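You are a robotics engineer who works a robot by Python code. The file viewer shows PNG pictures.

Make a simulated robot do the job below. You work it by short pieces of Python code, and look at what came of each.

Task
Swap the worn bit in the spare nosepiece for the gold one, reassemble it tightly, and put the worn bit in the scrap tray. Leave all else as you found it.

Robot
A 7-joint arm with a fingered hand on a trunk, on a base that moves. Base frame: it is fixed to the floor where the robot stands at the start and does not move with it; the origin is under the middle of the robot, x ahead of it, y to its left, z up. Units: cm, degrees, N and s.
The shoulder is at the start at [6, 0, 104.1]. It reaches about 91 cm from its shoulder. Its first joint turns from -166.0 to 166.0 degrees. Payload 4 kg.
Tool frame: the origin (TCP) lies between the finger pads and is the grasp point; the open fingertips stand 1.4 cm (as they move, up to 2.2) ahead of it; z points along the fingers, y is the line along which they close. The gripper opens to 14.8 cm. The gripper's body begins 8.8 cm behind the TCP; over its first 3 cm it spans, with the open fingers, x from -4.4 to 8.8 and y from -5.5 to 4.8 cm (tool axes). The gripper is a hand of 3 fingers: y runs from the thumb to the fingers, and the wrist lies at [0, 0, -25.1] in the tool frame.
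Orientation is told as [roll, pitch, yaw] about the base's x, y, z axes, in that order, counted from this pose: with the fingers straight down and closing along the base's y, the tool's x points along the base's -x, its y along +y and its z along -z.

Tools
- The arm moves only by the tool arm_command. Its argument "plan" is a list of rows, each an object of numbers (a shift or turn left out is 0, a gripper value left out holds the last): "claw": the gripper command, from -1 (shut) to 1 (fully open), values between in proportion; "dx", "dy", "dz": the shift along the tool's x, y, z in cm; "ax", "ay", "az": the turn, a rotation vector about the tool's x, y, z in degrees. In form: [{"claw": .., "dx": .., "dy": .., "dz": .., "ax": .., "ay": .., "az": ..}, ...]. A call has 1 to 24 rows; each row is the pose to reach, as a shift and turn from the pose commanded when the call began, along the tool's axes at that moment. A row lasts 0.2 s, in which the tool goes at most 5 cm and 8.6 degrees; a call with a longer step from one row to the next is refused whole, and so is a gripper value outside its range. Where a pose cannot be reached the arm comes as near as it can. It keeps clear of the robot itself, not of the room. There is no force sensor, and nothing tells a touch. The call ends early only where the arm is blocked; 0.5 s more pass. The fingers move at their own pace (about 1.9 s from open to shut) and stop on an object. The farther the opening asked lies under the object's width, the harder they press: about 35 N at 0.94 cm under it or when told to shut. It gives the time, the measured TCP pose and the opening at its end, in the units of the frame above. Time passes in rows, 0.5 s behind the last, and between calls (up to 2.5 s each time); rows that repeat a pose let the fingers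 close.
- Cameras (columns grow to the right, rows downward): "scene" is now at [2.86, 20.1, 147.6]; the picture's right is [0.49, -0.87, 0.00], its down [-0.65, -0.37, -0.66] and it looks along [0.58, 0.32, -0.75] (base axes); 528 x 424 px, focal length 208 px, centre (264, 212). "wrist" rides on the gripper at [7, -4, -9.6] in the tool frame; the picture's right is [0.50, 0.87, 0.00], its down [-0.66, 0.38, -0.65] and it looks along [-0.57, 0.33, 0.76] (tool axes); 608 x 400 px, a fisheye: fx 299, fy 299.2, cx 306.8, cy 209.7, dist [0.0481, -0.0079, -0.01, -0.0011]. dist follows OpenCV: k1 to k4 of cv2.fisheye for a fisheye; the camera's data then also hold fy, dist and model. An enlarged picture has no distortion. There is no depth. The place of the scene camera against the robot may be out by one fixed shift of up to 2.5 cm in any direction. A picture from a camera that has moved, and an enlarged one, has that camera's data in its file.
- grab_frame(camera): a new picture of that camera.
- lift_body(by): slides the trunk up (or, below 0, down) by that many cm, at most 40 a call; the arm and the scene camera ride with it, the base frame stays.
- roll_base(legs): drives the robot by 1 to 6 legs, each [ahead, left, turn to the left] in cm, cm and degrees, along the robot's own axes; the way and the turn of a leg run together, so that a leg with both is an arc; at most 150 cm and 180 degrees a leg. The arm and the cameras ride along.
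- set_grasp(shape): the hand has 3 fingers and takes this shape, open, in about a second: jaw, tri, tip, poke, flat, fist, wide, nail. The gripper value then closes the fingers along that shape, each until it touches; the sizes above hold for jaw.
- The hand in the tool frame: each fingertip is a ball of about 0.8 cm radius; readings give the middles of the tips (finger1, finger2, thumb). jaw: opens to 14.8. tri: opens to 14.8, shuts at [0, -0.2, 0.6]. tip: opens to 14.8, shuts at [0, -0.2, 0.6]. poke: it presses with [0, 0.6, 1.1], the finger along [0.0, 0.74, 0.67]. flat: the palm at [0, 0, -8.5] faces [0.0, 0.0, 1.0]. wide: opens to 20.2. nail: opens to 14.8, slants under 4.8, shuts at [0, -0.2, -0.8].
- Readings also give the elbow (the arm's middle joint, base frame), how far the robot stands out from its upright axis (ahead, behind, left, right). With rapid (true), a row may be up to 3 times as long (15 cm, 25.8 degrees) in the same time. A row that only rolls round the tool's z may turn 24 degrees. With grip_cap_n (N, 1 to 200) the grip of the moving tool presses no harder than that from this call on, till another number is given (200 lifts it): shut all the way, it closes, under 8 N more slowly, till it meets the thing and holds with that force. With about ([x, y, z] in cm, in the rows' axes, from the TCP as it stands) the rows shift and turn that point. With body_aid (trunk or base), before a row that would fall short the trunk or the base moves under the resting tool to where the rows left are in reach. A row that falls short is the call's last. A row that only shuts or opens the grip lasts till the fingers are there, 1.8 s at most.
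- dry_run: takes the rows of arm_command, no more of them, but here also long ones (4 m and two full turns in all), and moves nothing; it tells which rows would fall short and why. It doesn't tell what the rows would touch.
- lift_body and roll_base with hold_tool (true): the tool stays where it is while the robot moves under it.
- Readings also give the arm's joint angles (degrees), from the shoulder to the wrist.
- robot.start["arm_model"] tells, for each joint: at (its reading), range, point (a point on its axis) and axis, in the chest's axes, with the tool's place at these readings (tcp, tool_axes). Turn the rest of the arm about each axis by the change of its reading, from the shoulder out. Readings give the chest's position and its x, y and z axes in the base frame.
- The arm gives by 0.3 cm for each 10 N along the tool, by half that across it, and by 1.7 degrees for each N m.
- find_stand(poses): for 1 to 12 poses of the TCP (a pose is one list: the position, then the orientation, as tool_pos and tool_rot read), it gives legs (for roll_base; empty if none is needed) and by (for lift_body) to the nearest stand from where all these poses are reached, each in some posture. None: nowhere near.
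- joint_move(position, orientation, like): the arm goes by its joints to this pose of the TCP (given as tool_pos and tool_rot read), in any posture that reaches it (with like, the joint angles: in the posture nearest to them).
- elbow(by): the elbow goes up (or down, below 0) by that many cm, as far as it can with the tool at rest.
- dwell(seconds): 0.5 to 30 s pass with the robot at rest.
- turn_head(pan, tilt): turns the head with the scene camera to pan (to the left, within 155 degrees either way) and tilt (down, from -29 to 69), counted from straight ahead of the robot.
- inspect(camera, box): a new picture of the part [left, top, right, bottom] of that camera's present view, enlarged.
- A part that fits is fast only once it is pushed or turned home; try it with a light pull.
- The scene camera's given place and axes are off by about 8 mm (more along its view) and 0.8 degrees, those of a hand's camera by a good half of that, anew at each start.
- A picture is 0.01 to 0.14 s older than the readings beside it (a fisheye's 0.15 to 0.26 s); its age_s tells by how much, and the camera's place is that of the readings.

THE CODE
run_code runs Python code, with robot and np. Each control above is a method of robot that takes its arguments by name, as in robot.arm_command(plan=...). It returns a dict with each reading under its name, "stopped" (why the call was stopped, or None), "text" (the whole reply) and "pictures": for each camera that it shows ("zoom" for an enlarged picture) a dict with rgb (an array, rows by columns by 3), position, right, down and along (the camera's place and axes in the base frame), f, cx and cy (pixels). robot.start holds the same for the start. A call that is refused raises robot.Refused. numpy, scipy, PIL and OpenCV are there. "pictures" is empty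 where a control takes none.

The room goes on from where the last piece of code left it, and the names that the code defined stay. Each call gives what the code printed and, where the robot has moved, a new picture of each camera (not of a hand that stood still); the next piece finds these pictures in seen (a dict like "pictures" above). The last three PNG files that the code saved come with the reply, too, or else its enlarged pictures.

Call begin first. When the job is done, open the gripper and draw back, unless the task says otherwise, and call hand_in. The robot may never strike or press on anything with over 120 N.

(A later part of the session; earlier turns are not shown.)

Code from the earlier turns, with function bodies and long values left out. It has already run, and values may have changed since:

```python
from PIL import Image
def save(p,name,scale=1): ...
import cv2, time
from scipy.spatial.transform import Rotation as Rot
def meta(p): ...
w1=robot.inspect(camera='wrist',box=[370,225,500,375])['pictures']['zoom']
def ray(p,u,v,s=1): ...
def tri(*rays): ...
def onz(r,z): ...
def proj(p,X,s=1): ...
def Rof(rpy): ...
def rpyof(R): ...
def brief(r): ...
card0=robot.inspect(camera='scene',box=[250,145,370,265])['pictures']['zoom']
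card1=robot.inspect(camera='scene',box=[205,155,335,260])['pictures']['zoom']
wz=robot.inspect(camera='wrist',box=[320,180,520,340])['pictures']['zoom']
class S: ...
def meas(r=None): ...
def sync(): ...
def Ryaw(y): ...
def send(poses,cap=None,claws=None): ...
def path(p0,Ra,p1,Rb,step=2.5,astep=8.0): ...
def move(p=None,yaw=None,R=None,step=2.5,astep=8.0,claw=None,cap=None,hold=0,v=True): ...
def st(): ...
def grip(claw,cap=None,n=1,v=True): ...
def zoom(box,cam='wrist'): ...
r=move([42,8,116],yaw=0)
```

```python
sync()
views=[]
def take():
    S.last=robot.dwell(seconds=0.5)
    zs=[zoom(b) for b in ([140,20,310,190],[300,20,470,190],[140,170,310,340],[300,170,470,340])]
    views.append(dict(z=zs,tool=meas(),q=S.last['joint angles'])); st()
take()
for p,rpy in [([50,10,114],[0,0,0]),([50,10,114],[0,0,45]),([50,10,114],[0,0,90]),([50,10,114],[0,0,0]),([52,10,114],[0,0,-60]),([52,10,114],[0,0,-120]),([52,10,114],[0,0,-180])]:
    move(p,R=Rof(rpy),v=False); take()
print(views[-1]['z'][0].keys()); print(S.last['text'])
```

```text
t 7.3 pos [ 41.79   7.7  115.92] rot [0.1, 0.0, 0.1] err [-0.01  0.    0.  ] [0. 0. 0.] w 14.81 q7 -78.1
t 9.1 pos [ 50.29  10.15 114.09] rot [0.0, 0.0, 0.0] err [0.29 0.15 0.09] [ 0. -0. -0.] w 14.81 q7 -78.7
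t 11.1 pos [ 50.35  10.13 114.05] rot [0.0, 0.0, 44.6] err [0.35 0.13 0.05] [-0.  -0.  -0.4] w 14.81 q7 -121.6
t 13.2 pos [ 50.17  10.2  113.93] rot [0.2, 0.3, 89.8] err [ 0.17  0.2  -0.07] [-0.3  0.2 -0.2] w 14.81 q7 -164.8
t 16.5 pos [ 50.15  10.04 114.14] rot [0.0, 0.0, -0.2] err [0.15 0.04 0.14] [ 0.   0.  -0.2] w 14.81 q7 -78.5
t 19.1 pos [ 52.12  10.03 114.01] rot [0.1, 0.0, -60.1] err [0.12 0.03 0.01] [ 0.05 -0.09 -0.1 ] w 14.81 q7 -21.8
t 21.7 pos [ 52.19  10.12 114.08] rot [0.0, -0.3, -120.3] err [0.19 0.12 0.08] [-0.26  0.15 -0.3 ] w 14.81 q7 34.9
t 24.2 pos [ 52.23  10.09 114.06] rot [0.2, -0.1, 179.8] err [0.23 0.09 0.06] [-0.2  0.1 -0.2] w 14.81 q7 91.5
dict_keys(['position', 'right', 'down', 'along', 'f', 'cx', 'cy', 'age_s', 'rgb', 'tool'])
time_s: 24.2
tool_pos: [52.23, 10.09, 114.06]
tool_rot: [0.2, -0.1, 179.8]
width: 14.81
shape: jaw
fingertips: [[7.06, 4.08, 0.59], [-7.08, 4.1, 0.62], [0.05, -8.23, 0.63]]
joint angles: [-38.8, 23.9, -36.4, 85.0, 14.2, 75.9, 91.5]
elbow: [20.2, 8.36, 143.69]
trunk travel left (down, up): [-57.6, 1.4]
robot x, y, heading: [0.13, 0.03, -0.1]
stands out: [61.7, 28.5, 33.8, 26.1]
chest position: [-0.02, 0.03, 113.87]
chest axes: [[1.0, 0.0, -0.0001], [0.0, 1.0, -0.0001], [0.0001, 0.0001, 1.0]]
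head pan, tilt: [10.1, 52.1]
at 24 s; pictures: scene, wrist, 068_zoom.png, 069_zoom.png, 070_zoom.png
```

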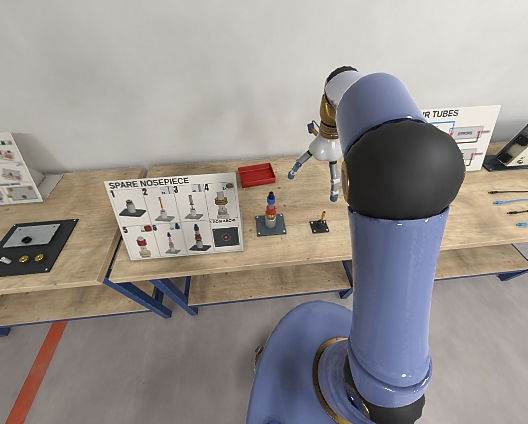

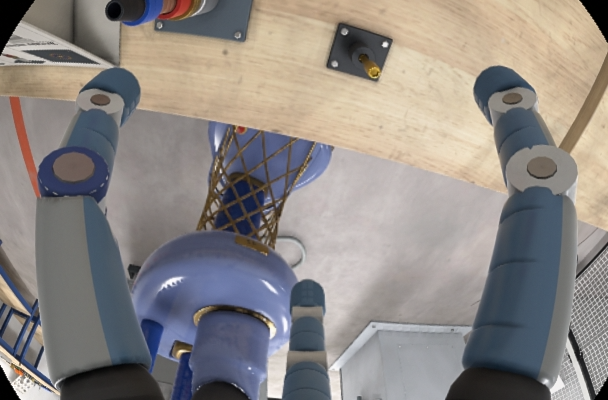

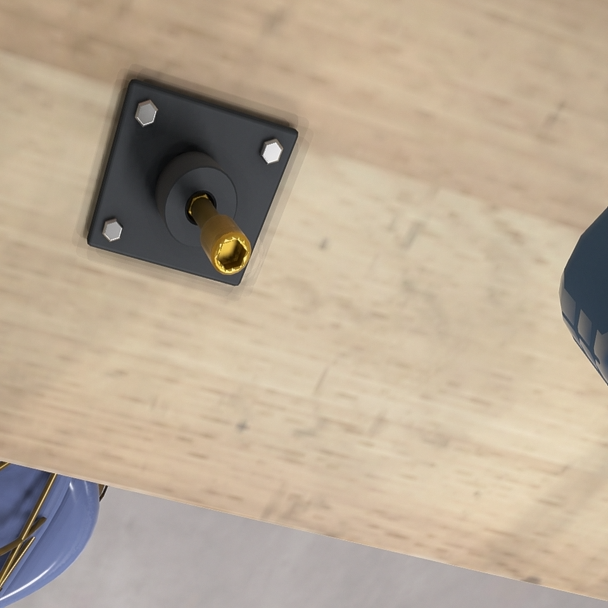

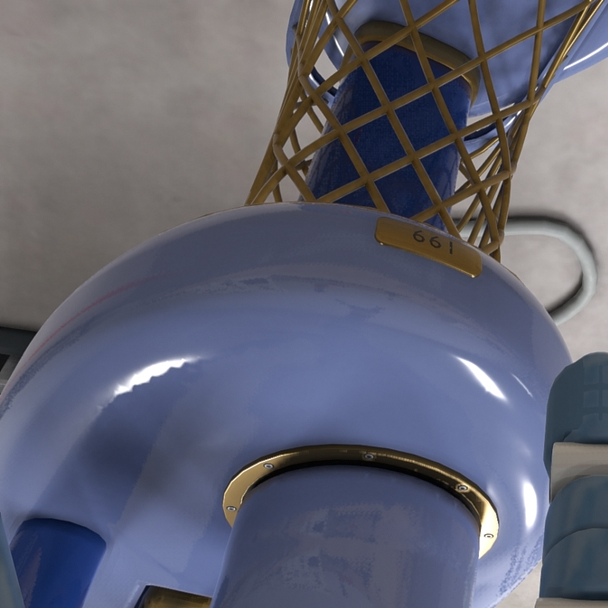

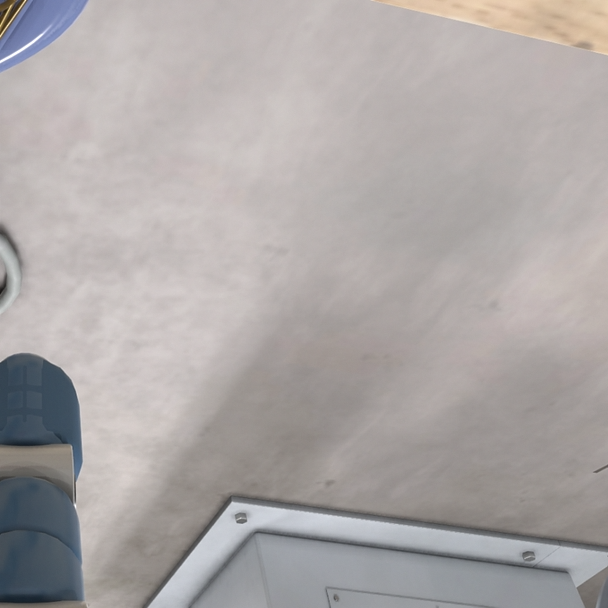

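```python
for p,rpy in [([60,4,110],[0,0,-180]),([58,4,110],[0,0,-120]),([50,4,110],[0,0,-60]),([50,2,105],[0,0,0]),([46,2,106],[0,15,0]),([50,2,106],[0,-15,0]),([50,2,106],[-18,0,0]),([50,0,106],[15,0,0]),([50,2,105],[0,0,60])]:
    move(p,R=Rof(rpy),v=False); take()
import os,glob
for f in glob.glob('*_zoom.png'): os.remove(f)
save(views[-1]['z'][0],'a.png')
```

```text
t 26.1 pos [ 60.24   4.11 110.09] rot [0.2, -0.1, 179.8] err [0.24 0.11 0.09] [-0.2  0.1 -0.2] w 14.81 q7 81.8
t 28.6 pos [ 58.31   4.08 109.98] rot [0.2, -0.3, -120.3] err [ 0.31  0.08 -0.02] [-0.36 -0.02 -0.3 ] w 14.81 q7 26.3
t 31.1 pos [ 50.38   4.09 109.99] rot [-0.3, -0.3, -60.2] err [ 0.38  0.09 -0.01] [-0.41  0.11 -0.2 ] w 14.81 q7 -27.6
t 33.5 pos [ 50.09   2.02 105.14] rot [0.0, -0.2, -0.3] err [0.09 0.02 0.14] [-0.  -0.2 -0.3] w 14.81 q7 -87.6
t 34.8 pos [ 46.03   2.3  106.14] rot [-0.4, 15.0, -0.5] err [0.03 0.3  0.14] [-0.39  0.   -0.4 ] w 14.81 q7 -88.3
t 36.5 pos [ 50.14   2.1  105.96] rot [-0.3, -14.9, -0.1] err [ 0.14  0.1  -0.04] [-0.29  0.1  -0.18] w 14.81 q7 -86.2
t 38.0 pos [ 50.13   2.19 106.17] rot [-18.2, 0.1, 0.0] err [0.13 0.19 0.17] [-0.2  0.1  0. ] w 14.81 q7 -69.7
t 39.9 pos [ 50.26   0.18 106.12] rot [14.8, -0.2, -0.2] err [0.26 0.18 0.12] [-0.2 -0.2 -0.2] w 14.81 q7 -106.4
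t 42.4 pos [ 50.22   2.18 105.06] rot [-0.2, 0.2, 59.7] err [0.22 0.18 0.06] [-0.27 -0.07 -0.3 ] w 14.81 q7 -143.5
at 42 s; pictures: scene, wrist, a.png
```

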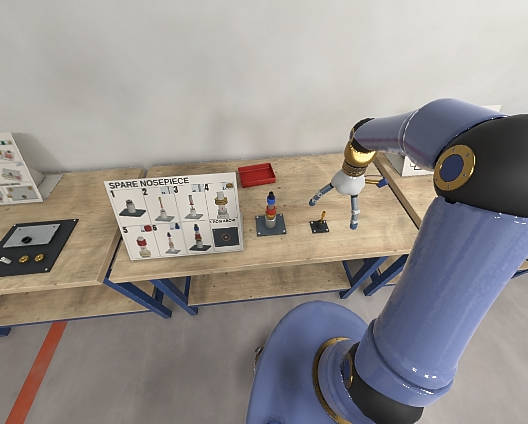

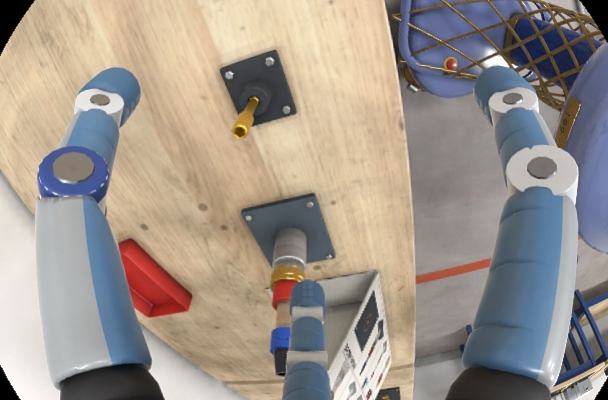

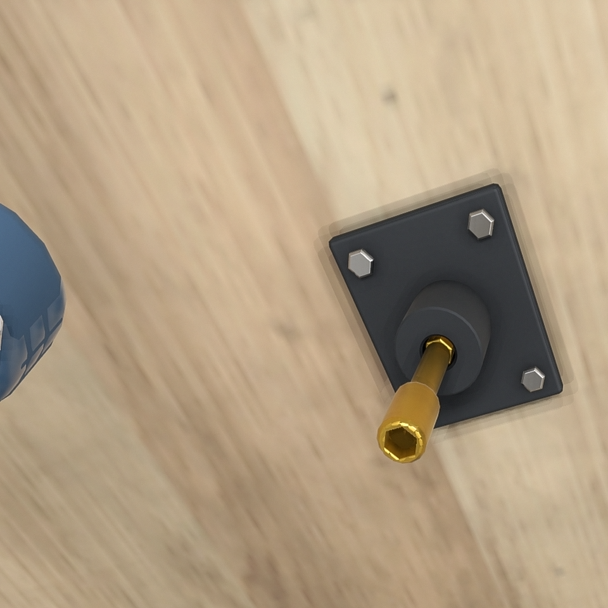

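```python
from scipy.optimize import least_squares
def camR(p): return np.stack([p['right'],p['down'],p['along']],1).astype(float)
def corr(p,x):
    q=dict(p); Rc=camR(p)
    U,_,Vt=np.linalg.svd(Rc); Rc=U@Vt
    q['position']=np.array(p['position'])+Rc@x[:3]
    Rn=Rc@Rot.from_rotvec(np.radians(x[3:6])).as_matrix()
    q['right'],q['down'],q['along']=Rn[:,0],Rn[:,1],Rn[:,2]
    return q
X0,X1,Y0,Y1,RES=40,76,-14,32,0.05
gx,gy=np.meshgrid(np.arange(X0,X1,RES),np.arange(Y0,Y1,RES))
def ortho(view,x,z):
    out=np.zeros(gx.shape,np.float32); m=np.zeros(gx.shape,bool)
    P=np.stack([gx.ravel(),gy.ravel(),np.full(gx.size,z)],1)
    for p in view['z']:
        q=corr(p,x); uv=proj(q,P).reshape(gx.shape+(2,)).astype(np.float32)
        front=((P-q['position'])@q['along']).reshape(gx.shape)>1
        rgb=cv2.remap(p['rgb'].astype(np.uint8),uv[...,0],uv[...,1],cv2.INTER_LINEAR).astype(np.float32)
        h,w=p['rgb'].shape[:2]
        ok=front&(uv[...,0]>2)&(uv[...,0]<w-3)&(uv[...,1]>2)&(uv[...,1]<h-3)
        R_,G_,B_=rgb[...,0],rgb[...,1],rgb[...,2]
        wood=(R_>B_*1.08)&(B_>R_*0.5)&(R_>70)
        ok&=wood&~m
        out[ok]=rgb.mean(2)[ok]; m|=ok
    m=cv2.morphologyEx(m.astype(np.uint8),cv2.MORPH_CLOSE,np.ones((1,1),np.uint8))>0
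    mf=m.astype(np.float32)
    lo=cv2.GaussianBlur(out*mf,(0,0),10)/np.maximum(cv2.GaussianBlur(mf,(0,0),10),1e-3)
    hi=cv2.GaussianBlur((out-lo)*mf,(0,0),1.2)
    return hi,m
def matches(x,z,sr=30,hp=28,thr=0.75):
    O=[ortho(v,x,z) for v in views]
    okp=[cv2.blur(m.astype(np.float32),(2*hp+1,2*hp+1),borderType=cv2.BORDER_CONSTANT)>0.995 for _,m in O]
    M=[]
    for a in range(len(views)):
        for b in range(a+1,len(views)):
            for cy in range(sr+hp,gx.shape[0]-sr-hp-1,50):
                for cx in range(sr+hp,gx.shape[1]-sr-hp-1,50):
                    if not(okp[a][cy,cx] and okp[b][cy,cx]): continue
                    T=O[a][0][cy-hp:cy+hp+1,cx-hp:cx+hp+1]; I=O[b][0][cy-hp-sr:cy+hp+sr+1,cx-hp-sr:cx+hp+sr+1]
                    c=cv2.matchTemplate(I,T,cv2.TM_CCOEFF_NORMED); j,i=np.unravel_index(c.argmax(),c.shape)
                    if c[j,i]<thr or not(0<i<2*sr and 0<j<2*sr): continue
                    w=c[j-1:j+2,i-1:i+2]
                    g=np.array([(w[1,2]-w[1,0])/2,(w[2,1]-w[0,1])/2]); hxy=(w[2,2]-w[2,0]-w[0,2]+w[0,0])/4
                    H=np.array([[w[1,2]-2*w[1,1]+w[1,0],hxy],[hxy,w[2,1]-2*w[1,1]+w[0,1]]])
                    d=-np.linalg.solve(H,g)
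                    if np.abs(d).max()>1.5: continue
                    Pa=np.array([X0+cx*RES,Y0+cy*RES,z]); Pb=Pa+np.array([(i-sr+d[0])*RES,(j-sr+d[1])*RES,0])
                    qa=corr(views[a]['z'][0],x); qb=corr(views[b]['z'][0],x)
                    M.append((a,b,*(camR(qa).T@(Pa-qa['position'])),*(camR(qb).T@(Pb-qb['position']))))
    return np.array(M)
def resid(v,M,extra=None):
    qs=[corr(vw['z'][0],v[:6]) for vw in views]
    Rs=np.array([camR(q) for q in qs]); Ps=np.array([q['position'] for q in qs])
    def hit(ix,d):
        D=np.einsum('nij,nj->ni',Rs[ix],d); o=Ps[ix]; return (o+D*((v[6]-o[:,2])/D[:,2])[:,None])[:,:2]
    return (hit(M[:,0].astype(int),M[:,2:5])-hit(M[:,1].astype(int),M[:,5:8])).ravel()
t=time.time(); v=np.array([0,0,0,0,0,0,87.1])
for it,sr in enumerate([30,8]):
    M=matches(v[:6],v[6],sr=sr)
    sol=least_squares(resid,v,args=(M,),loss='soft_l1',f_scale=0.05); v=sol.x
    print(len(M),v,np.median(np.abs(sol.fun)),np.sqrt(np.mean(sol.fun**2)),time.time()-t)
rr=sol.fun.reshape(-1,2)
for a in range(len(views)):
    e=np.concatenate([rr[M[:,0]==a],-rr[M[:,1]==a]])
    print(a,len(e),np.median(e,0) if len(e) else None)
```

```text
6202 [ 0.141  0.788  1.082  0.535 -0.568  0.15  84.726] 0.05414851960002465 0.12741223843509622 11.51157283782959
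10732 [ 0.129  0.767  1.081  0.489 -0.614  0.178 84.731] 0.05462054905900349 0.08863918205582282 53.243061542510986
0 1697 [0.037 0.029]
1 1383 [-0.15   0.034]
2 1053 [-0.023  0.049]
3 727 [ 0.084 -0.065]
4 1402 [ 0.052 -0.007]
5 1510 [-0.025  0.058]
6 1193 [-0.044 -0.048]
7 794 [-0.024  0.004]
8 1031 [ 0.109 -0.044]
9 930 [-0.004 -0.003]
10 1287 [-0.047 -0.016]
11 1520 [ 0.001 -0.014]
12 1460 [ 0.065 -0.018]
13 1281 [0.025 0.184]
14 1575 [-0.09  -0.053]
15 1425 [-0.017 -0.019]
16 1196 [0.05  0.103]
at 42 s; pictures: none, as the robot has not moved
```

```python
Mall=M; rng=np.random.default_rng(0); Ms=M[rng.choice(len(M),3000,replace=False)]
nv=len(views)
def cams(v):
    Rs=[];Ps=[]
    for k,vw in enumerate(views):
        q=corr(vw['z'][0],v[:6]); n=v[7+6*k:13+6*k]; tp=vw['tool'][0]
        Rn=Rot.from_rotvec(np.radians(n[3:])).as_matrix()
        Rs.append(Rn@camR(q)); Ps.append(tp+n[:3]+Rn@(q['position']-tp))
    return np.array(Rs),np.array(Ps)
def resid2(v,M,sp,sa):
    Rs,Ps=cams(v)
    def hit(ix,d):
        D=np.einsum('nij,nj->ni',Rs[ix],d); o=Ps[ix]; return (o+D*((v[6]-o[:,2])/D[:,2])[:,None])[:,:2]
    e=(hit(M[:,0].astype(int),M[:,2:5])-hit(M[:,1].astype(int),M[:,5:8])).ravel()/0.02
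    e=np.sign(e)*np.sqrt(2*(np.sqrt(1+e*e)-1))
    n=v[7:].reshape(-1,6)/np.array([sp]*3+[sa]*3)
    return np.concatenate([e,n.ravel(),v[:3]/0.35,v[3:6]/0.4])
v2=np.concatenate([v,np.zeros(6*nv)])
sol=least_squares(resid2,v2,args=(Ms,0.05,0.1)); v2=sol.x
print(v2[:7]); print(np.median(np.abs(sol.fun[:6000]))*0.02)
print(v2[7:].reshape(-1,6)); print(np.sqrt(np.diag(np.linalg.inv(sol.jac.T@sol.jac)))[:7])
```

```text
[ 0.134  0.805  0.974  0.393 -0.606  0.117 84.932]
0.003188295401592951
[[ 0.011 -0.002 -0.059 -0.036  0.019 -0.03 ]
 [ 0.132 -0.035 -0.048 -0.007 -0.022  0.026]
 [-0.007 -0.083  0.029  0.011  0.    -0.004]
 [-0.088 -0.041  0.138  0.04  -0.015  0.068]
 [-0.063  0.013 -0.012 -0.023 -0.012 -0.003]
 [ 0.035 -0.029 -0.005  0.     0.005 -0.071]
 [ 0.022  0.056 -0.046 -0.017 -0.094 -0.047]
 [-0.014  0.028 -0.051 -0.098 -0.069 -0.049]
 [-0.076  0.076  0.031 -0.054  0.033 -0.033]
 [-0.01  -0.022 -0.047  0.048 -0.054  0.044]
 [ 0.064  0.025 -0.053 -0.02  -0.039  0.033]
 [ 0.013  0.061 -0.015 -0.096 -0.039  0.06 ]
 [-0.054  0.038  0.026 -0.033  0.078 -0.015]
 [-0.021 -0.102  0.015 -0.094 -0.089 -0.091]
 [ 0.065  0.058  0.086 -0.123 -0.011  0.025]
 [-0.003  0.026  0.035  0.065 -0.008  0.022]
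 [-0.008 -0.067 -0.021 -0.023  0.06   0.019]]
[0.023 0.059 0.072 0.025 0.075 0.085 0.103]
at 42 s; pictures: none, as the robot has not moved
```

```python
HE=v2[:6].copy(); ZT=v2[6]
def tool2w(P,tool=None):
    p,R=tool or meas(); return np.asarray(P)@R.T+p
def draw_tips(z,x,col,im,s):
    q=corr(z,x)
    for t in S.last['fingertips']:
        P=tool2w(np.array(t),z['tool']); d=P-q['position']; d/=np.linalg.norm(d)
        a=np.cross(d,[0.3,0.2,1]);a/=np.linalg.norm(a);b=np.cross(d,a)
        th=np.linspace(0,2*np.pi,60)[:,None]
        uv=proj(q,P+0.8*(a*np.cos(th)+b*np.sin(th)),s)
        if np.abs(uv).max()<1e4: cv2.polylines(im,[np.round(uv).astype(np.int32)],True,col,1,cv2.LINE_AA)
def up(z,s): return np.ascontiguousarray(np.array(Image.fromarray(z['rgb'].astype(np.uint8)).resize((int(z['rgb'].shape[1]*s),int(z['rgb'].shape[0]*s)),Image.LANCZOS)))
g=dict(robot.grab_frame(camera='wrist')['pictures']['wrist']); g['tool']=meas()
im=up(g,2); draw_tips(g,np.zeros(6),(255,0,0),im,2); draw_tips(g,HE,(0,255,0),im,2); Image.fromarray(im).save('a.png')
p,R=meas(); print(R.T@(g['position']-p), R.T@(corr(g,HE)['position']-p))
# focal scale test
def resid3(w,M):
    M2=M.copy(); M2[:,2:4]*=(1+w[-1]); M2[:,5:7]*=(1+w[-1]); return resid2(w[:-1],M2,0.05,0.1)
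s3=least_squares(resid3,np.append(v2,0),args=(Ms,)); print(s3.x[:7],s3.x[-1],s3.cost,sol.cost)
```

```text
[ 7.017 -4.138 -9.641] [ 6.004 -3.401 -9.431]
[ 0.134  0.804  0.967  0.396 -0.607  0.117 84.934] -0.0004218141897020612 606.7314789082947 608.6419583813074
at 42 s; pictures: a.png
```

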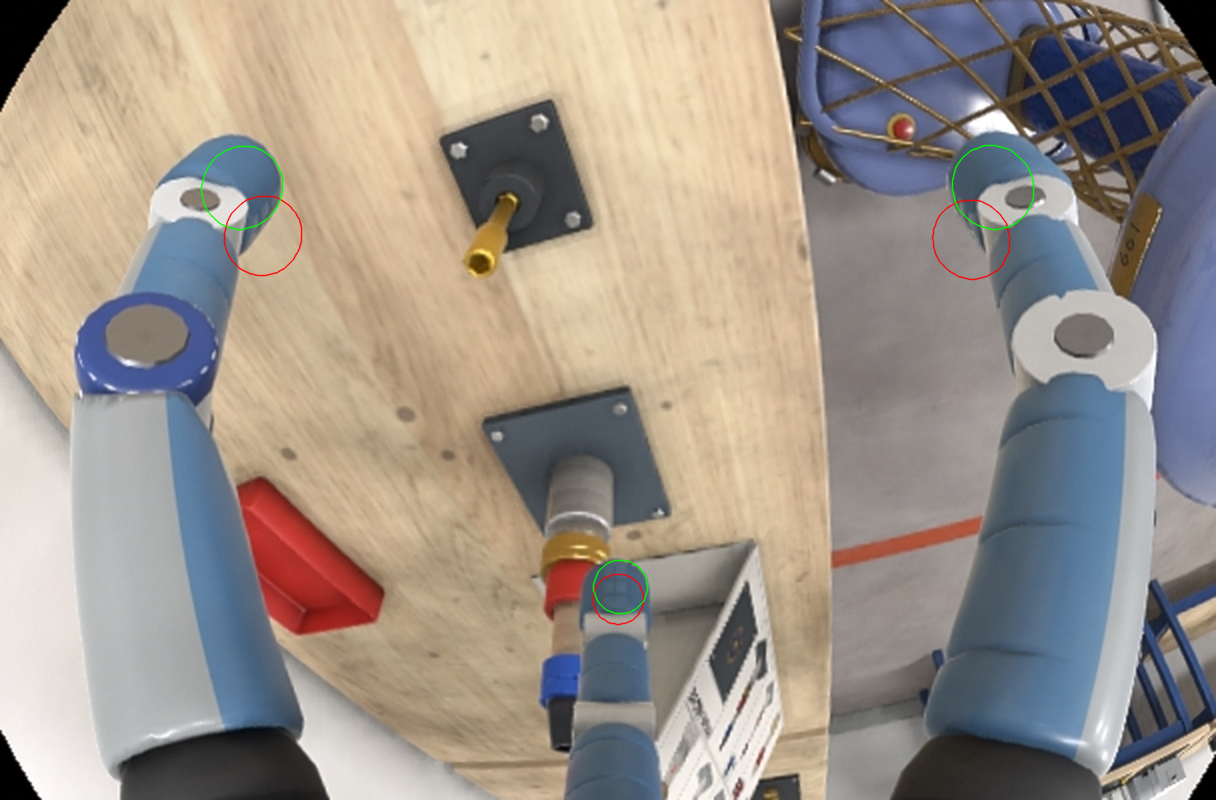

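```python
TC=[];RC=[]
for vw in views:
    p,R=vw['tool']; z=vw['z'][0]; TC.append(R.T@(z['position']-p)); RC.append(R.T@camR(z))
TC=np.array(TC); print(TC.mean(0),TC.std(0)); Rm=Rot.from_matrix(RC).mean(); print((Rot.from_matrix(RC)*Rm.inv()).as_rotvec(degrees=True).std(0))
Rn0=Rm.as_matrix()
CT=TC.mean(0)+Rn0@HE[:3]; CR=Rn0@Rot.from_rotvec(np.radians(HE[3:])).as_matrix(); print(CT,CR)
def withpose(z,Rc,Pc):
    q=dict(z); q['position']=np.array(Pc); q['right'],q['down'],q['along']=Rc[:,0],Rc[:,1],Rc[:,2]; return q
Rs,Ps=cams(v2)
for k,vw in enumerate(views):
    vw['zc']=[withpose(z,Rs[k],Ps[k]) for z in vw['z']]
X0,X1,Y0,Y1,RES=36,80,-16,36,0.04
gx,gy=np.meshgrid(np.arange(X0,X1,RES),np.arange(Y0,Y1,RES))
PG=np.stack([gx.ravel(),gy.ravel(),np.full(gx.size,ZT)],1)
def orthoc(zs,z=None):
    out=np.zeros(gx.shape+(3,),np.float32); m=np.zeros(gx.shape,bool)
    P=PG if z is None else np.c_[PG[:,:2],np.full(len(PG),z)]
    for q in zs:
        uv=proj(q,P).reshape(gx.shape+(2,)).astype(np.float32)
        front=((P-q['position'])@q['along']).reshape(gx.shape)>1
        rgb=cv2.remap(q['rgb'].astype(np.uint8),uv[...,0],uv[...,1],cv2.INTER_LINEAR)
        h,w=q['rgb'].shape[:2]
        ok=front&(uv[...,0]>2)&(uv[...,0]<w-3)&(uv[...,1]>2)&(uv[...,1]<h-3)&~m
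        out[ok]=rgb[ok]; m|=ok
    return out,m
def woodmask(rgb):
    R_,G_,B_=[cv2.GaussianBlur(rgb[...,i].astype(np.float32),(0,0),1.5) for i in range(3)]
    return (R_>B_*1.08)&(B_>R_*0.55)&(R_>70)&(G_>R_*0.7)
def hp(gray,m,s1=1.2,s2=12):
    mf=m.astype(np.float32)
    lo=cv2.GaussianBlur(gray*mf,(0,0),s2)/np.maximum(cv2.GaussianBlur(mf,(0,0),s2),1e-3)
    return cv2.GaussianBlur((gray/np.maximum(lo,1)-1)*mf,(0,0),s1)
st_=[];col=[]
for vw in views:
    o,m=orthoc(vw['zc']); m&=woodmask(o); m=cv2.erode(m.astype(np.uint8),np.ones((5,5),np.uint8))>0
    h=hp(o.mean(2),m); h[~m]=np.nan; st_.append(h)
import warnings; warnings.filterwarnings('ignore')
MAP=np.nanmedian(np.array(st_),0); MAPN=np.sum(~np.isnan(np.array(st_)),0); MAPM=MAPN>=2; MAP=np.where(MAPM,MAP,0).astype(np.float32)
Image.fromarray(np.clip(128+MAP*1200,0,255).astype(np.uint8)[::-1,::-1].T).save('a.png')
```

```text
[ 7.02  -4.092 -9.554] [0.104 0.105 0.08 ]
[0.092 0.049 0.072]
[ 6.008 -3.354 -9.343] [[ 0.492 -0.661 -0.567]
 [ 0.87   0.379  0.315]
 [ 0.007 -0.648  0.761]]
at 42 s; pictures: a.png
```

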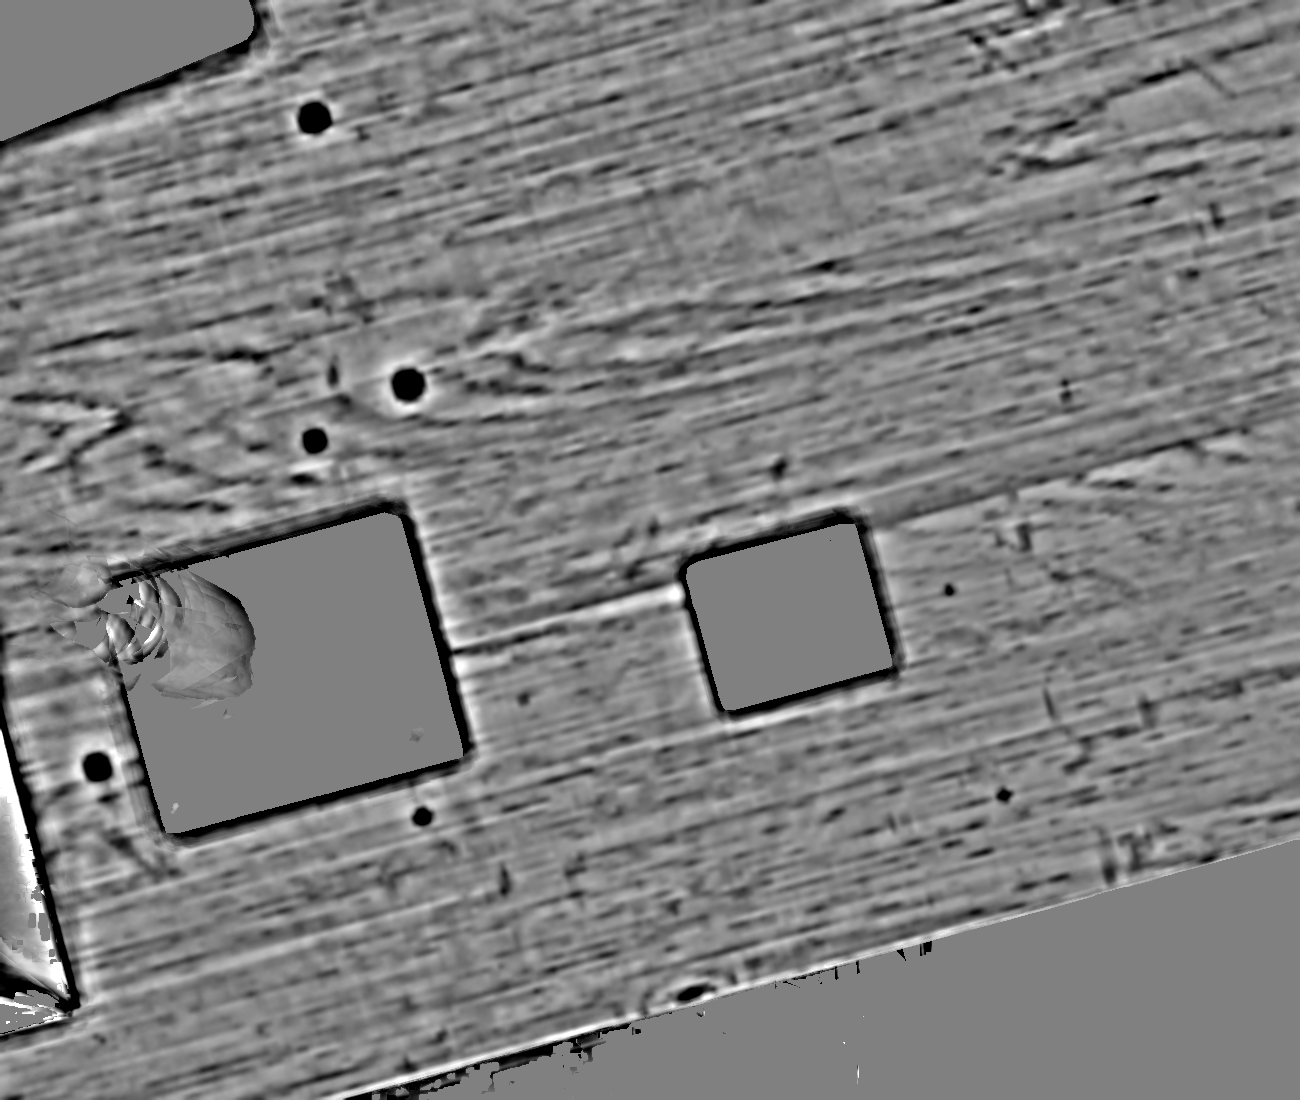

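```python
def cams_t(v):
    Rs=[];Ps=[]
    Rct=CR@Rot.from_rotvec(np.radians(v[3:6])).as_matrix(); ct=CT+v[:3]
    for k,vw in enumerate(views):
        n=v[7+6*k:13+6*k]; tp,tR=vw['tool']
        Rn=Rot.from_rotvec(np.radians(n[3:])).as_matrix()@tR
        Rs.append(Rn@Rct); Ps.append(tp+n[:3]+Rn@ct)
    return np.array(Rs),np.array(Ps)
def resid4(v,M,sp,sa):
    Rs,Ps=cams_t(v)
    def hit(ix,d):
        D=np.einsum('nij,nj->ni',Rs[ix],d); o=Ps[ix]; return (o+D*((v[6]-o[:,2])/D[:,2])[:,None])[:,:2]
    e=(hit(M[:,0].astype(int),M[:,2:5])-hit(M[:,1].astype(int),M[:,5:8])).ravel()/0.01
    e=np.sign(e)*np.sqrt(2*(np.sqrt(1+e*e)-1))
    n=v[7:].reshape(-1,6)/np.array([sp]*3+[sa]*3)
    return np.concatenate([e,n.ravel(),v[:3]/0.5,v[3:6]/0.5])
v4=np.zeros(7+6*nv); v4[6]=ZT
s4=least_squares(resid4,v4,args=(Ms,0.04,0.07)); v4=s4.x
print(v4[:7]); print(v4[7:].reshape(-1,6)); print(v4[7:].reshape(-1,6).std(0)); print(np.sqrt(np.diag(np.linalg.inv(s4.jac.T@s4.jac)))[:7])
```

```text
[ 0.014  0.01  -0.264  0.     0.067 -0.079 85.256]
[[ 0.106  0.022  0.015 -0.088 -0.011 -0.083]
 [-0.078 -0.006 -0.045  0.014  0.     0.014]
 [-0.078 -0.007 -0.033 -0.041  0.108  0.06 ]
 [ 0.083 -0.076  0.088  0.077 -0.11   0.015]
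 [ 0.006  0.081 -0.065 -0.02   0.017 -0.058]
 [ 0.023 -0.001 -0.047 -0.067  0.077 -0.038]
 [ 0.035 -0.026 -0.04  -0.059 -0.129  0.103]
 [ 0.038 -0.015 -0.056  0.    -0.036 -0.026]
 [-0.049 -0.012 -0.052  0.009  0.004  0.018]
 [-0.115  0.005  0.072 -0.011 -0.125  0.005]
 [-0.113  0.062  0.035 -0.032 -0.033  0.17 ]
 [ 0.023  0.13   0.007 -0.019 -0.01  -0.052]
 [ 0.089 -0.02   0.039  0.034 -0.042 -0.015]
 [ 0.013 -0.003  0.052 -0.054 -0.031 -0.024]
 [ 0.031 -0.089 -0.086  0.104 -0.034  0.021]
 [-0.019 -0.036  0.04  -0.101  0.033 -0.054]
 [ 0.005 -0.009  0.076 -0.011  0.048 -0.058]]
[0.065 0.051 0.054 0.052 0.063 0.062]
[0.018 0.018 0.074 0.017 0.057 0.065 0.083]
at 42 s; pictures: none, as the robot has not moved
```

```python
CT0=TC.mean(0); CR0=Rn0.copy()
def fused(z):
    p,R=z['tool']; Rc=camR(z); U,_,Vt=np.linalg.svd(Rc); R2=(U@Vt)@CR0.T; p2=np.array(z['position'])-R2@CT0
    return (p+p2)/2, Rot.from_matrix([R,R2]).mean().as_matrix()
for vw in views: vw['tool']=fused(vw['z'][0])
s4=least_squares(resid4,v4,args=(Ms,0.04,0.05)); v4=s4.x
print(v4[:7]); print(v4[7:].reshape(-1,6).std(0))
Rs,Ps=cams_t(v4)
CR=CR@Rot.from_rotvec(np.radians(v4[3:6])).as_matrix(); CT=CT+v4[:3]; ZT=v4[6]; print(CT,ZT)
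for k,vw in enumerate(views):
    vw['zc']=[withpose(z,Rs[k],Ps[k]) for z in vw['z']]
PG[:,2]=ZT
def layer(zs):
    o,m=orthoc(zs); m&=woodmask(o); m=cv2.erode(m.astype(np.uint8),np.ones((5,5),np.uint8))>0
    h=hp(o.mean(2),m); h[~m]=np.nan; return h
LAY=[layer(vw['zc']) for vw in views]
def buildmap():
    global MAP,MAPM
    A=np.array(LAY); MAP=np.nanmedian(A,0); MAPM=np.sum(~np.isnan(A),0)>=2; MAP=np.where(MAPM,MAP,0).astype(np.float32)
buildmap()
def localize(zs,tool,v=True):
    """refine tool pose with wood map"""
    p,R=tool
    H=24
    okm=cv2.blur(MAPM.astype(np.float32),(2*H+1,2*H+1),borderType=cv2.BORDER_CONSTANT)>0.995
    for sr in (14,4):
        zc=[withpose(z,R@CR,p+R@CT) for z in zs]
        h=layer(zc); m=~np.isnan(h); h=np.nan_to_num(h).astype(np.float32)
        ok=okm&(cv2.blur(m.astype(np.float32),(2*H+1,2*H+1),borderType=cv2.BORDER_CONSTANT)>0.995)
        A=[];B=[]
        for cy in range(H+sr,gx.shape[0]-H-sr-1,28):
            for cx in range(H+sr,gx.shape[1]-H-sr-1,28):
                if not ok[cy,cx]: continue
                c=cv2.matchTemplate(MAP[cy-H-sr:cy+H+sr+1,cx-H-sr:cx+H+sr+1],h[cy-H:cy+H+1,cx-H:cx+H+1],cv2.TM_CCOEFF_NORMED)
                j,i=np.unravel_index(c.argmax(),c.shape)
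                if c[j,i]<0.7 or not(0<i<2*sr and 0<j<2*sr): continue
                w=c[j-1:j+2,i-1:i+2]; g=np.array([(w[1,2]-w[1,0])/2,(w[2,1]-w[0,1])/2]); hxy=(w[2,2]-w[2,0]-w[0,2]+w[0,0])/4
                Hh=np.array([[w[1,2]-2*w[1,1]+w[1,0],hxy],[hxy,w[2,1]-2*w[1,1]+w[0,1]]]); d=-np.linalg.solve(Hh,g)
                if np.abs(d).max()>1.5: continue
                Pa=np.array([X0+cx*RES,Y0+cy*RES,ZT]); A.append(R.T@(Pa-(p+R@CT))); B.append(Pa[:2]+(np.array([i-sr,j-sr])+d)*RES)
        if len(A)<12:
            print('localize: few matches',len(A)); return tool
        A=np.array(A);B=np.array(B)
        def f(n):
            Rn=Rot.from_rotvec(np.radians(n[3:])).as_matrix()@R; o=p+n[:3]+Rn@CT; D=A@Rn.T
            e=((o+D*((ZT-o[2])/D[:,2])[:,None])[:,:2]-B).ravel()/0.01
            e=np.sign(e)*np.sqrt(2*(np.sqrt(1+e*e)-1))
            return np.concatenate([e,(p+n[:3]-tool[0])/0.08,Rot.from_matrix(Rn@tool[1].T).as_rotvec(degrees=True)/0.08])
        s=least_squares(f,np.zeros(6)); n=s.x
        p=p+n[:3]; R=Rot.from_rotvec(np.radians(n[3:])).as_matrix()@R
    if v: print('loc n',len(A),'med',round(float(np.median(np.abs(s.fun[:-6]))*0.01),4),'pos',p,'rpy',rpyof(R).round(2),'vs reading',p-tool[0])
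    return p,R
BOX4=([140,20,310,190],[300,20,470,190],[140,170,310,340],[300,170,470,340])
def rmz():
    for f in glob.glob('*_zoom.png'): os.remove(f)
def look(v=True,settle=True):
    if settle: S.last=robot.dwell(seconds=0.5)
    zs=[zoom(b) for b in BOX4]; S.T=localize(zs,fused(zs[0]),v); S.zs=[fix(z) for z in zs]; rmz(); return S.T
def fix(z):
    p,R=S.T; q=withpose(z,R@CR,p+R@CT); q['tool']=S.T; return q
def zoomat(P,half):
    """wrist zoom around world point, half size in px of fisheye"""
    gq=withpose(g,S.T[1]@CR,S.T[0]+S.T[1]@CT); u,vv=proj(gq,P)
    u=np.clip(u,half,608-half); vv=np.clip(vv,half,400-half)
    z=fix(zoom([u-half,vv-half,u+half,vv+half])); rmz(); return z
t=time.time(); look(); print(time.time()-t)
# bolt/top positions
for k in (0,1,3,9,11):
    pass
z=zoomat([50.5,22.5,96],110); save(z,'a.png',2)
```

```text
[-0.005  0.012 -0.113  0.001  0.026 -0.03  85.124]
[0.037 0.041 0.042 0.031 0.045 0.04 ]
[ 6.003 -3.342 -9.456] 85.12383962362583
loc n 765 med 0.0026 pos [ 50.245   2.136 105.14 ] rpy [-0.17  0.23 59.59] vs reading [-0.003 -0.029  0.031]
12.045732975006104
at 43 s; pictures: scene, wrist, a.png
```

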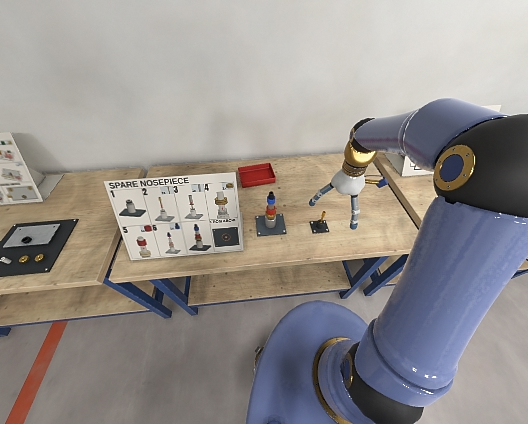

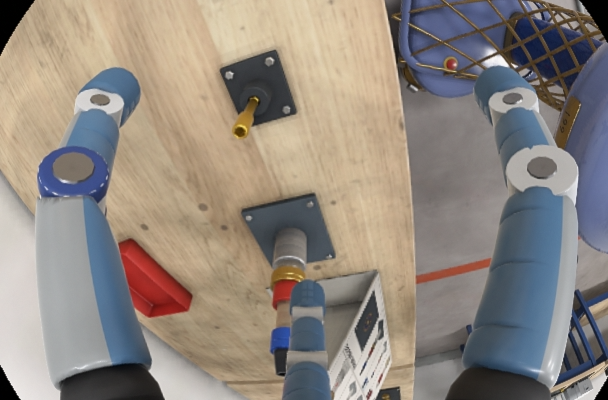

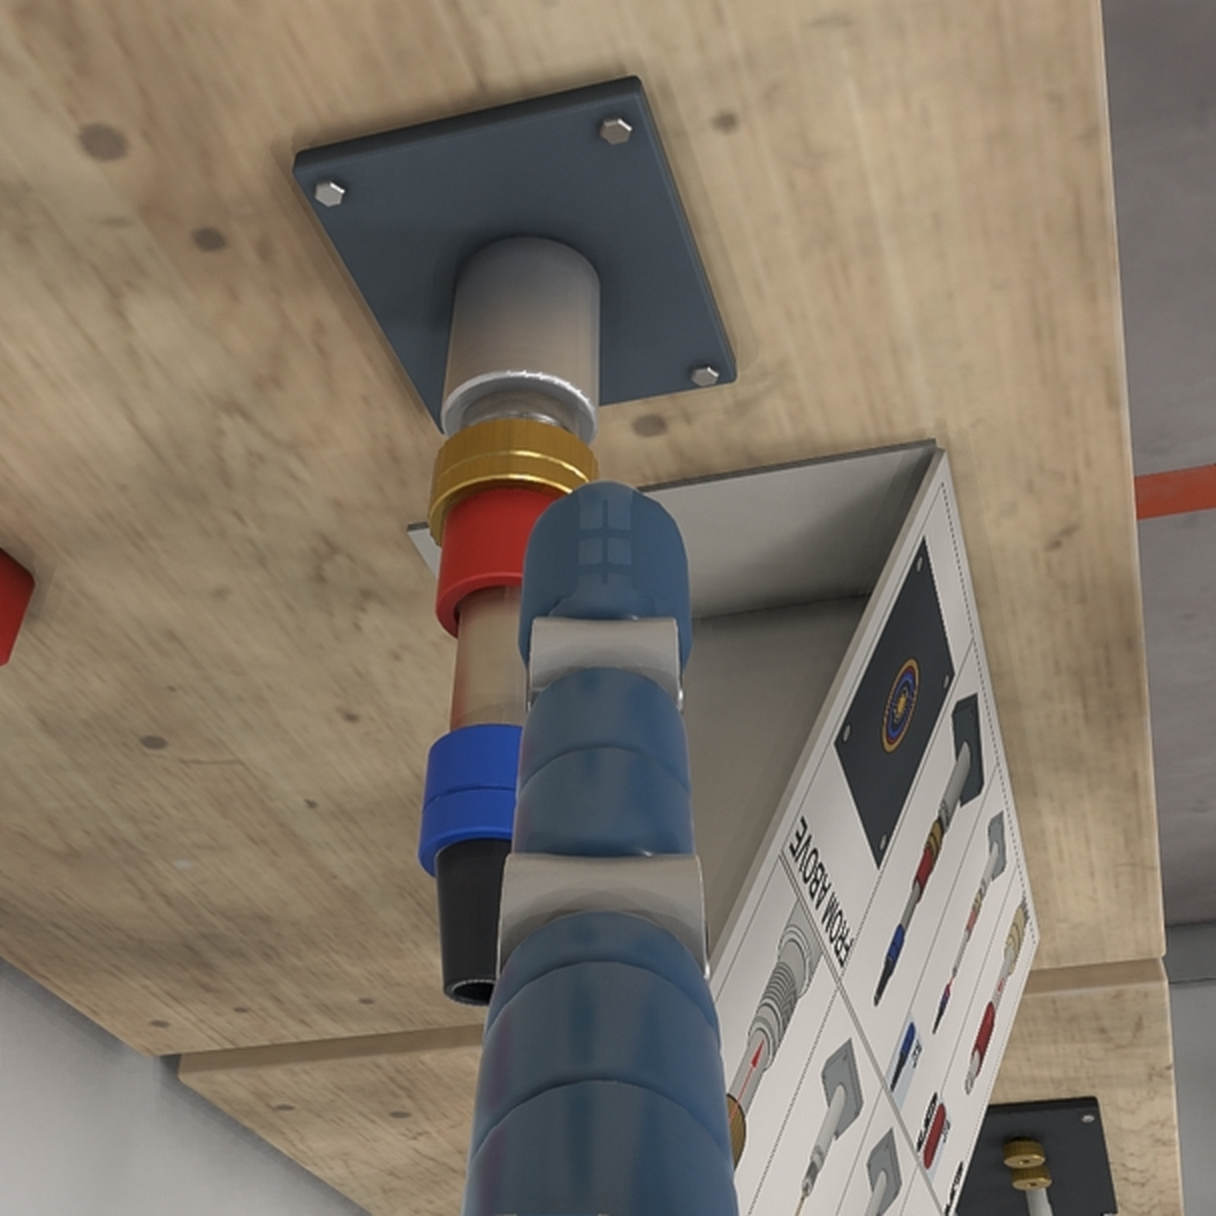

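```python
def pick(vw,P,mar=15):
    for q in vw['zc']:
        u,v_=proj(q,P); h,w=q['rgb'].shape[:2]
        if mar<u<w-mar and mar<v_<h-mar and (P-q['position'])@q['along']>0: return q
def patch(q,P,half=1.0,res=0.01,ex=(1,0,0),ey=(0,1,0)):
    a=np.arange(-half,half+1e-9,res); A,B=np.meshgrid(a,a)
    W=np.array(P)+A.reshape(-1,1)*np.array(ex)+B.reshape(-1,1)*np.array(ey)
    uv=proj(q,W).reshape(A.shape+(2,)).astype(np.float32)
    return cv2.remap(q['rgb'].astype(np.uint8),uv[...,0],uv[...,1],cv2.INTER_CUBIC)
def bolt(P0):
    P=np.array(P0,float)
    for it in range(3):
        rays=[]
        for vw in views:
            q=pick(vw,P)
            if q is None: continue
            im=patch(q,P,1.0,0.02).astype(float); gmin=im.min(2); m=(gmin>110).astype(np.uint8)
            n,lab,stt,cen=cv2.connectedComponentsWithStats(m)
            c=[i for i in range(1,n) if 400<stt[i,4]<1300 and stt[i,2]<50 and stt[i,3]<50]
            if len(c)!=1: continue
            W=P+np.array([*(cen[c[0]]*0.02-1),0]); d=W-q['position']; rays.append((q['position'],d/np.linalg.norm(d)))
        P,e=tri(*rays)
    return P,len(rays),np.round(np.median(e),3)
# guesses from map picture: x=X1-row*RES, y=Y1-col*RES
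for G in ([50.6,19.3,86.2],[48.0,28.8,86.2],[58.3,21.3,86.2],[55.7,31.0,86.2],[54.0,1.4,86],[52.7,6.3,86],[56.6,7.4,86],[58,2.5,86]):
    try: print(bolt(G))
    except Exception as e: print('fail',G,e)
```

```text
fail [50.6, 19.3, 86.2] Singular matrix
(array([47.574, 28.181, 86.344]), 7, np.float64(0.003))
(array([58.114, 20.515, 86.368]), 13, np.float64(0.006))
fail [55.7, 31.0, 86.2] Singular matrix
(array([53.858,  1.319, 85.952]), 13, np.float64(0.006))
(array([52.482,  6.326, 85.97 ]), 16, np.float64(0.012))
(array([56.39 ,  7.464, 86.338]), 14, np.float64(0.098))
(array([57.896,  2.425, 85.974]), 13, np.float64(0.008))
at 43 s; pictures: none, as the robot has not moved
```

```python
AX=np.array([52.844,24.348]); HX=np.array([55.189,4.376])
def side(qs,c,z0,z1,half=3,res=0.02,grid=True):
    if isinstance(qs,dict): qs=[qs]
    d=np.array([c[0],c[1],0])-np.array([*qs[0]['position'][:2],0]); D=np.linalg.norm(d); d/=D; ex=np.array([d[1],-d[0],0])
    a=np.arange(-half,half+1e-9,res); zz=np.arange(z1,z0-1e-9,-res); A,Z=np.meshgrid(a,zz)
    W=np.array([c[0],c[1],0])+A.reshape(-1,1)*ex+Z.reshape(-1,1)*np.array([0,0,1.])
    im=np.zeros(A.shape+(3,),np.uint8)
    for q in qs:
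        uv=proj(q,W).reshape(A.shape+(2,)).astype(np.float32); h,w=q['rgb'].shape[:2]
        ok=(uv[...,0]>1)&(uv[...,0]<w-2)&(uv[...,1]>1)&(uv[...,1]<h-2)
        im[ok]=cv2.remap(q['rgb'].astype(np.uint8),uv[...,0],uv[...,1],cv2.INTER_CUBIC)[ok]
    if grid:
        o=im.copy()
        for z in np.arange(np.ceil(z0),z1+1e-6,1):
            y=int(round((z1-z)/res)); cv2.line(o,(0,y),(im.shape[1],y),(255,255,255),1); cv2.putText(im,str(int(z)),(2,y-2),0,0.45,(0,0,0),1); cv2.putText(o,str(int(z)),(2,y-2),0,0.45,(0,0,0),1)
        for x in np.arange(-np.floor(half),half+1e-6,1):
            xx=int(round((x+half)/res)); cv2.line(o,(xx,0),(xx,im.shape[0]),(255,255,255) if x else (0,255,0),1)
        im=cv2.addWeighted(im,0.65,o,0.35,0)
    return im,ex,D
move([46,12,102],yaw=15); look()
za=zoomat([*AX,99],75); zb=zoomat([*AX,90],60)
im,ex,D=side([zb,za],AX,85,107); print(ex,D,za['position'])
im2,_,_=side(views[0]['zc'],AX,85,107)
Image.fromarray(np.hstack([im,im2])).save('a.png')
```

```text
t 44.5 pos [ 46.29  12.08 102.  ] rot [-0.4, 0.1, 14.7] err [0.29 0.08 0.  ] [-0.41 -0.01 -0.3 ] w 14.81 q7 -87.0
loc n 665 med 0.0027 pos [ 46.332  12.026 102.125] rpy [-0.33  0.11 14.97] vs reading [-0.009 -0.038  0.107]
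[ 0.83  -0.557  0.   ] 20.52863144692528 [ 41.4     7.305 111.612]
at 45 s; pictures: scene, wrist, a.png
```

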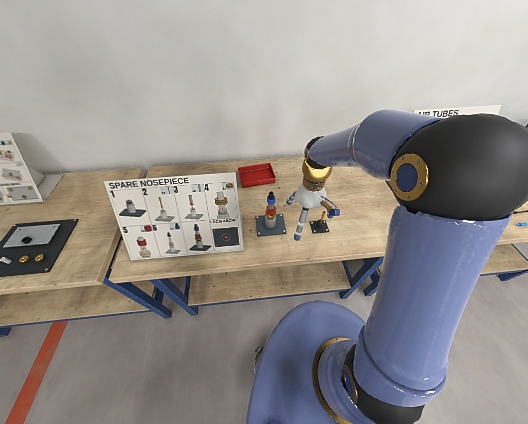

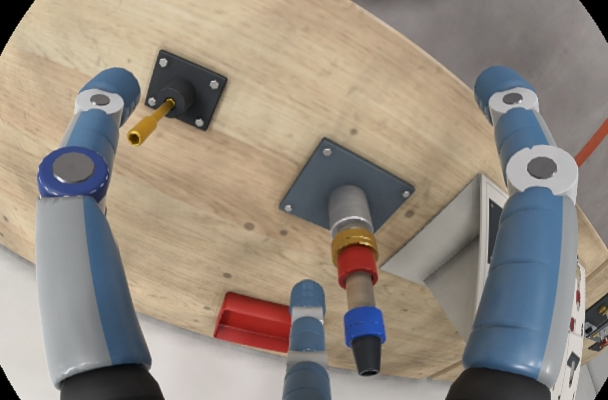

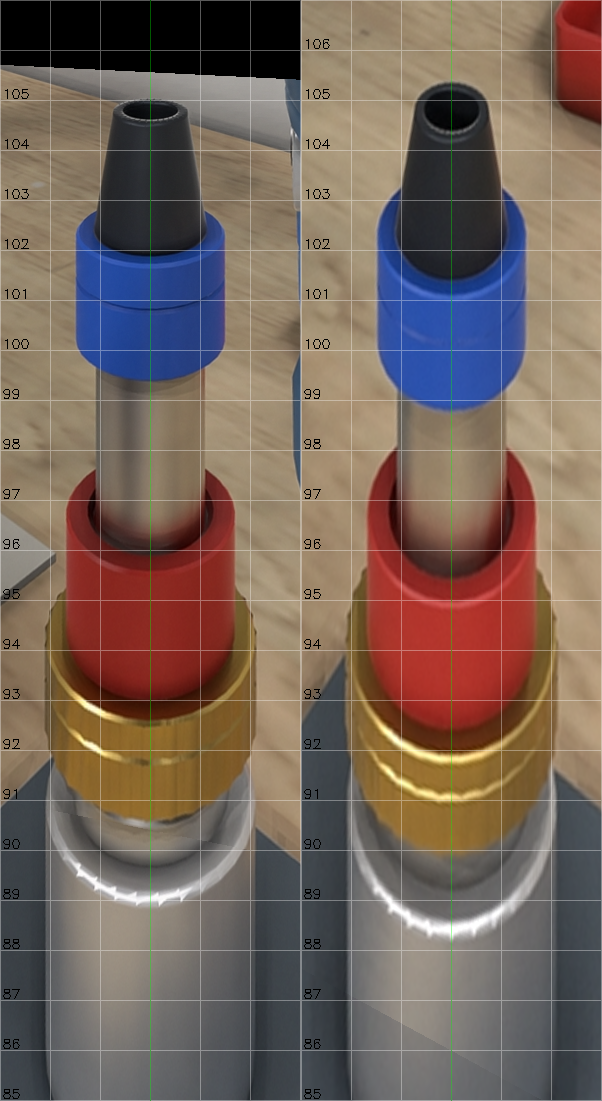

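```python
ref_assembled=[zb,za]
move([47,0,98],yaw=0); look()
za=zoomat([*HX,90.5],75); 
im,ex,D=side([za],HX,85,96,half=2,res=0.01); print(ex,D,za['position'])
im2,_,D2=side(views[12]['zc'],HX,85,96,half=2,res=0.01); print(D2,views[12]['zc'][0]['position'])
im3,_,D2=side(views[16]['zc'],HX,85,96,half=2,res=0.01); print(D2,views[16]['zc'][0]['position'])
Image.fromarray(np.hstack([im,im2,im3])).save('a.png')
```

```text
t 46.6 pos [47.17 -0.14 97.97] rot [0.1, 0.1, 0.0] err [ 0.17 -0.14 -0.03] [ 0.1  0.1 -0. ] w 14.81 q7 -91.7
loc n 872 med 0.0027 pos [47.256  0.043 98.138] rpy [-0.08  0.22  0.02] vs reading [0.051 0.076 0.17 ]
[ 0.483 -0.876  0.   ] 15.87114547268918 [ 41.291  -3.288 107.622]
13.504952238989773 [ 42.795  -0.988 116.885]
10.398709708861233 [ 50.091  -4.687 114.628]
at 47 s; pictures: scene, wrist, a.png
```

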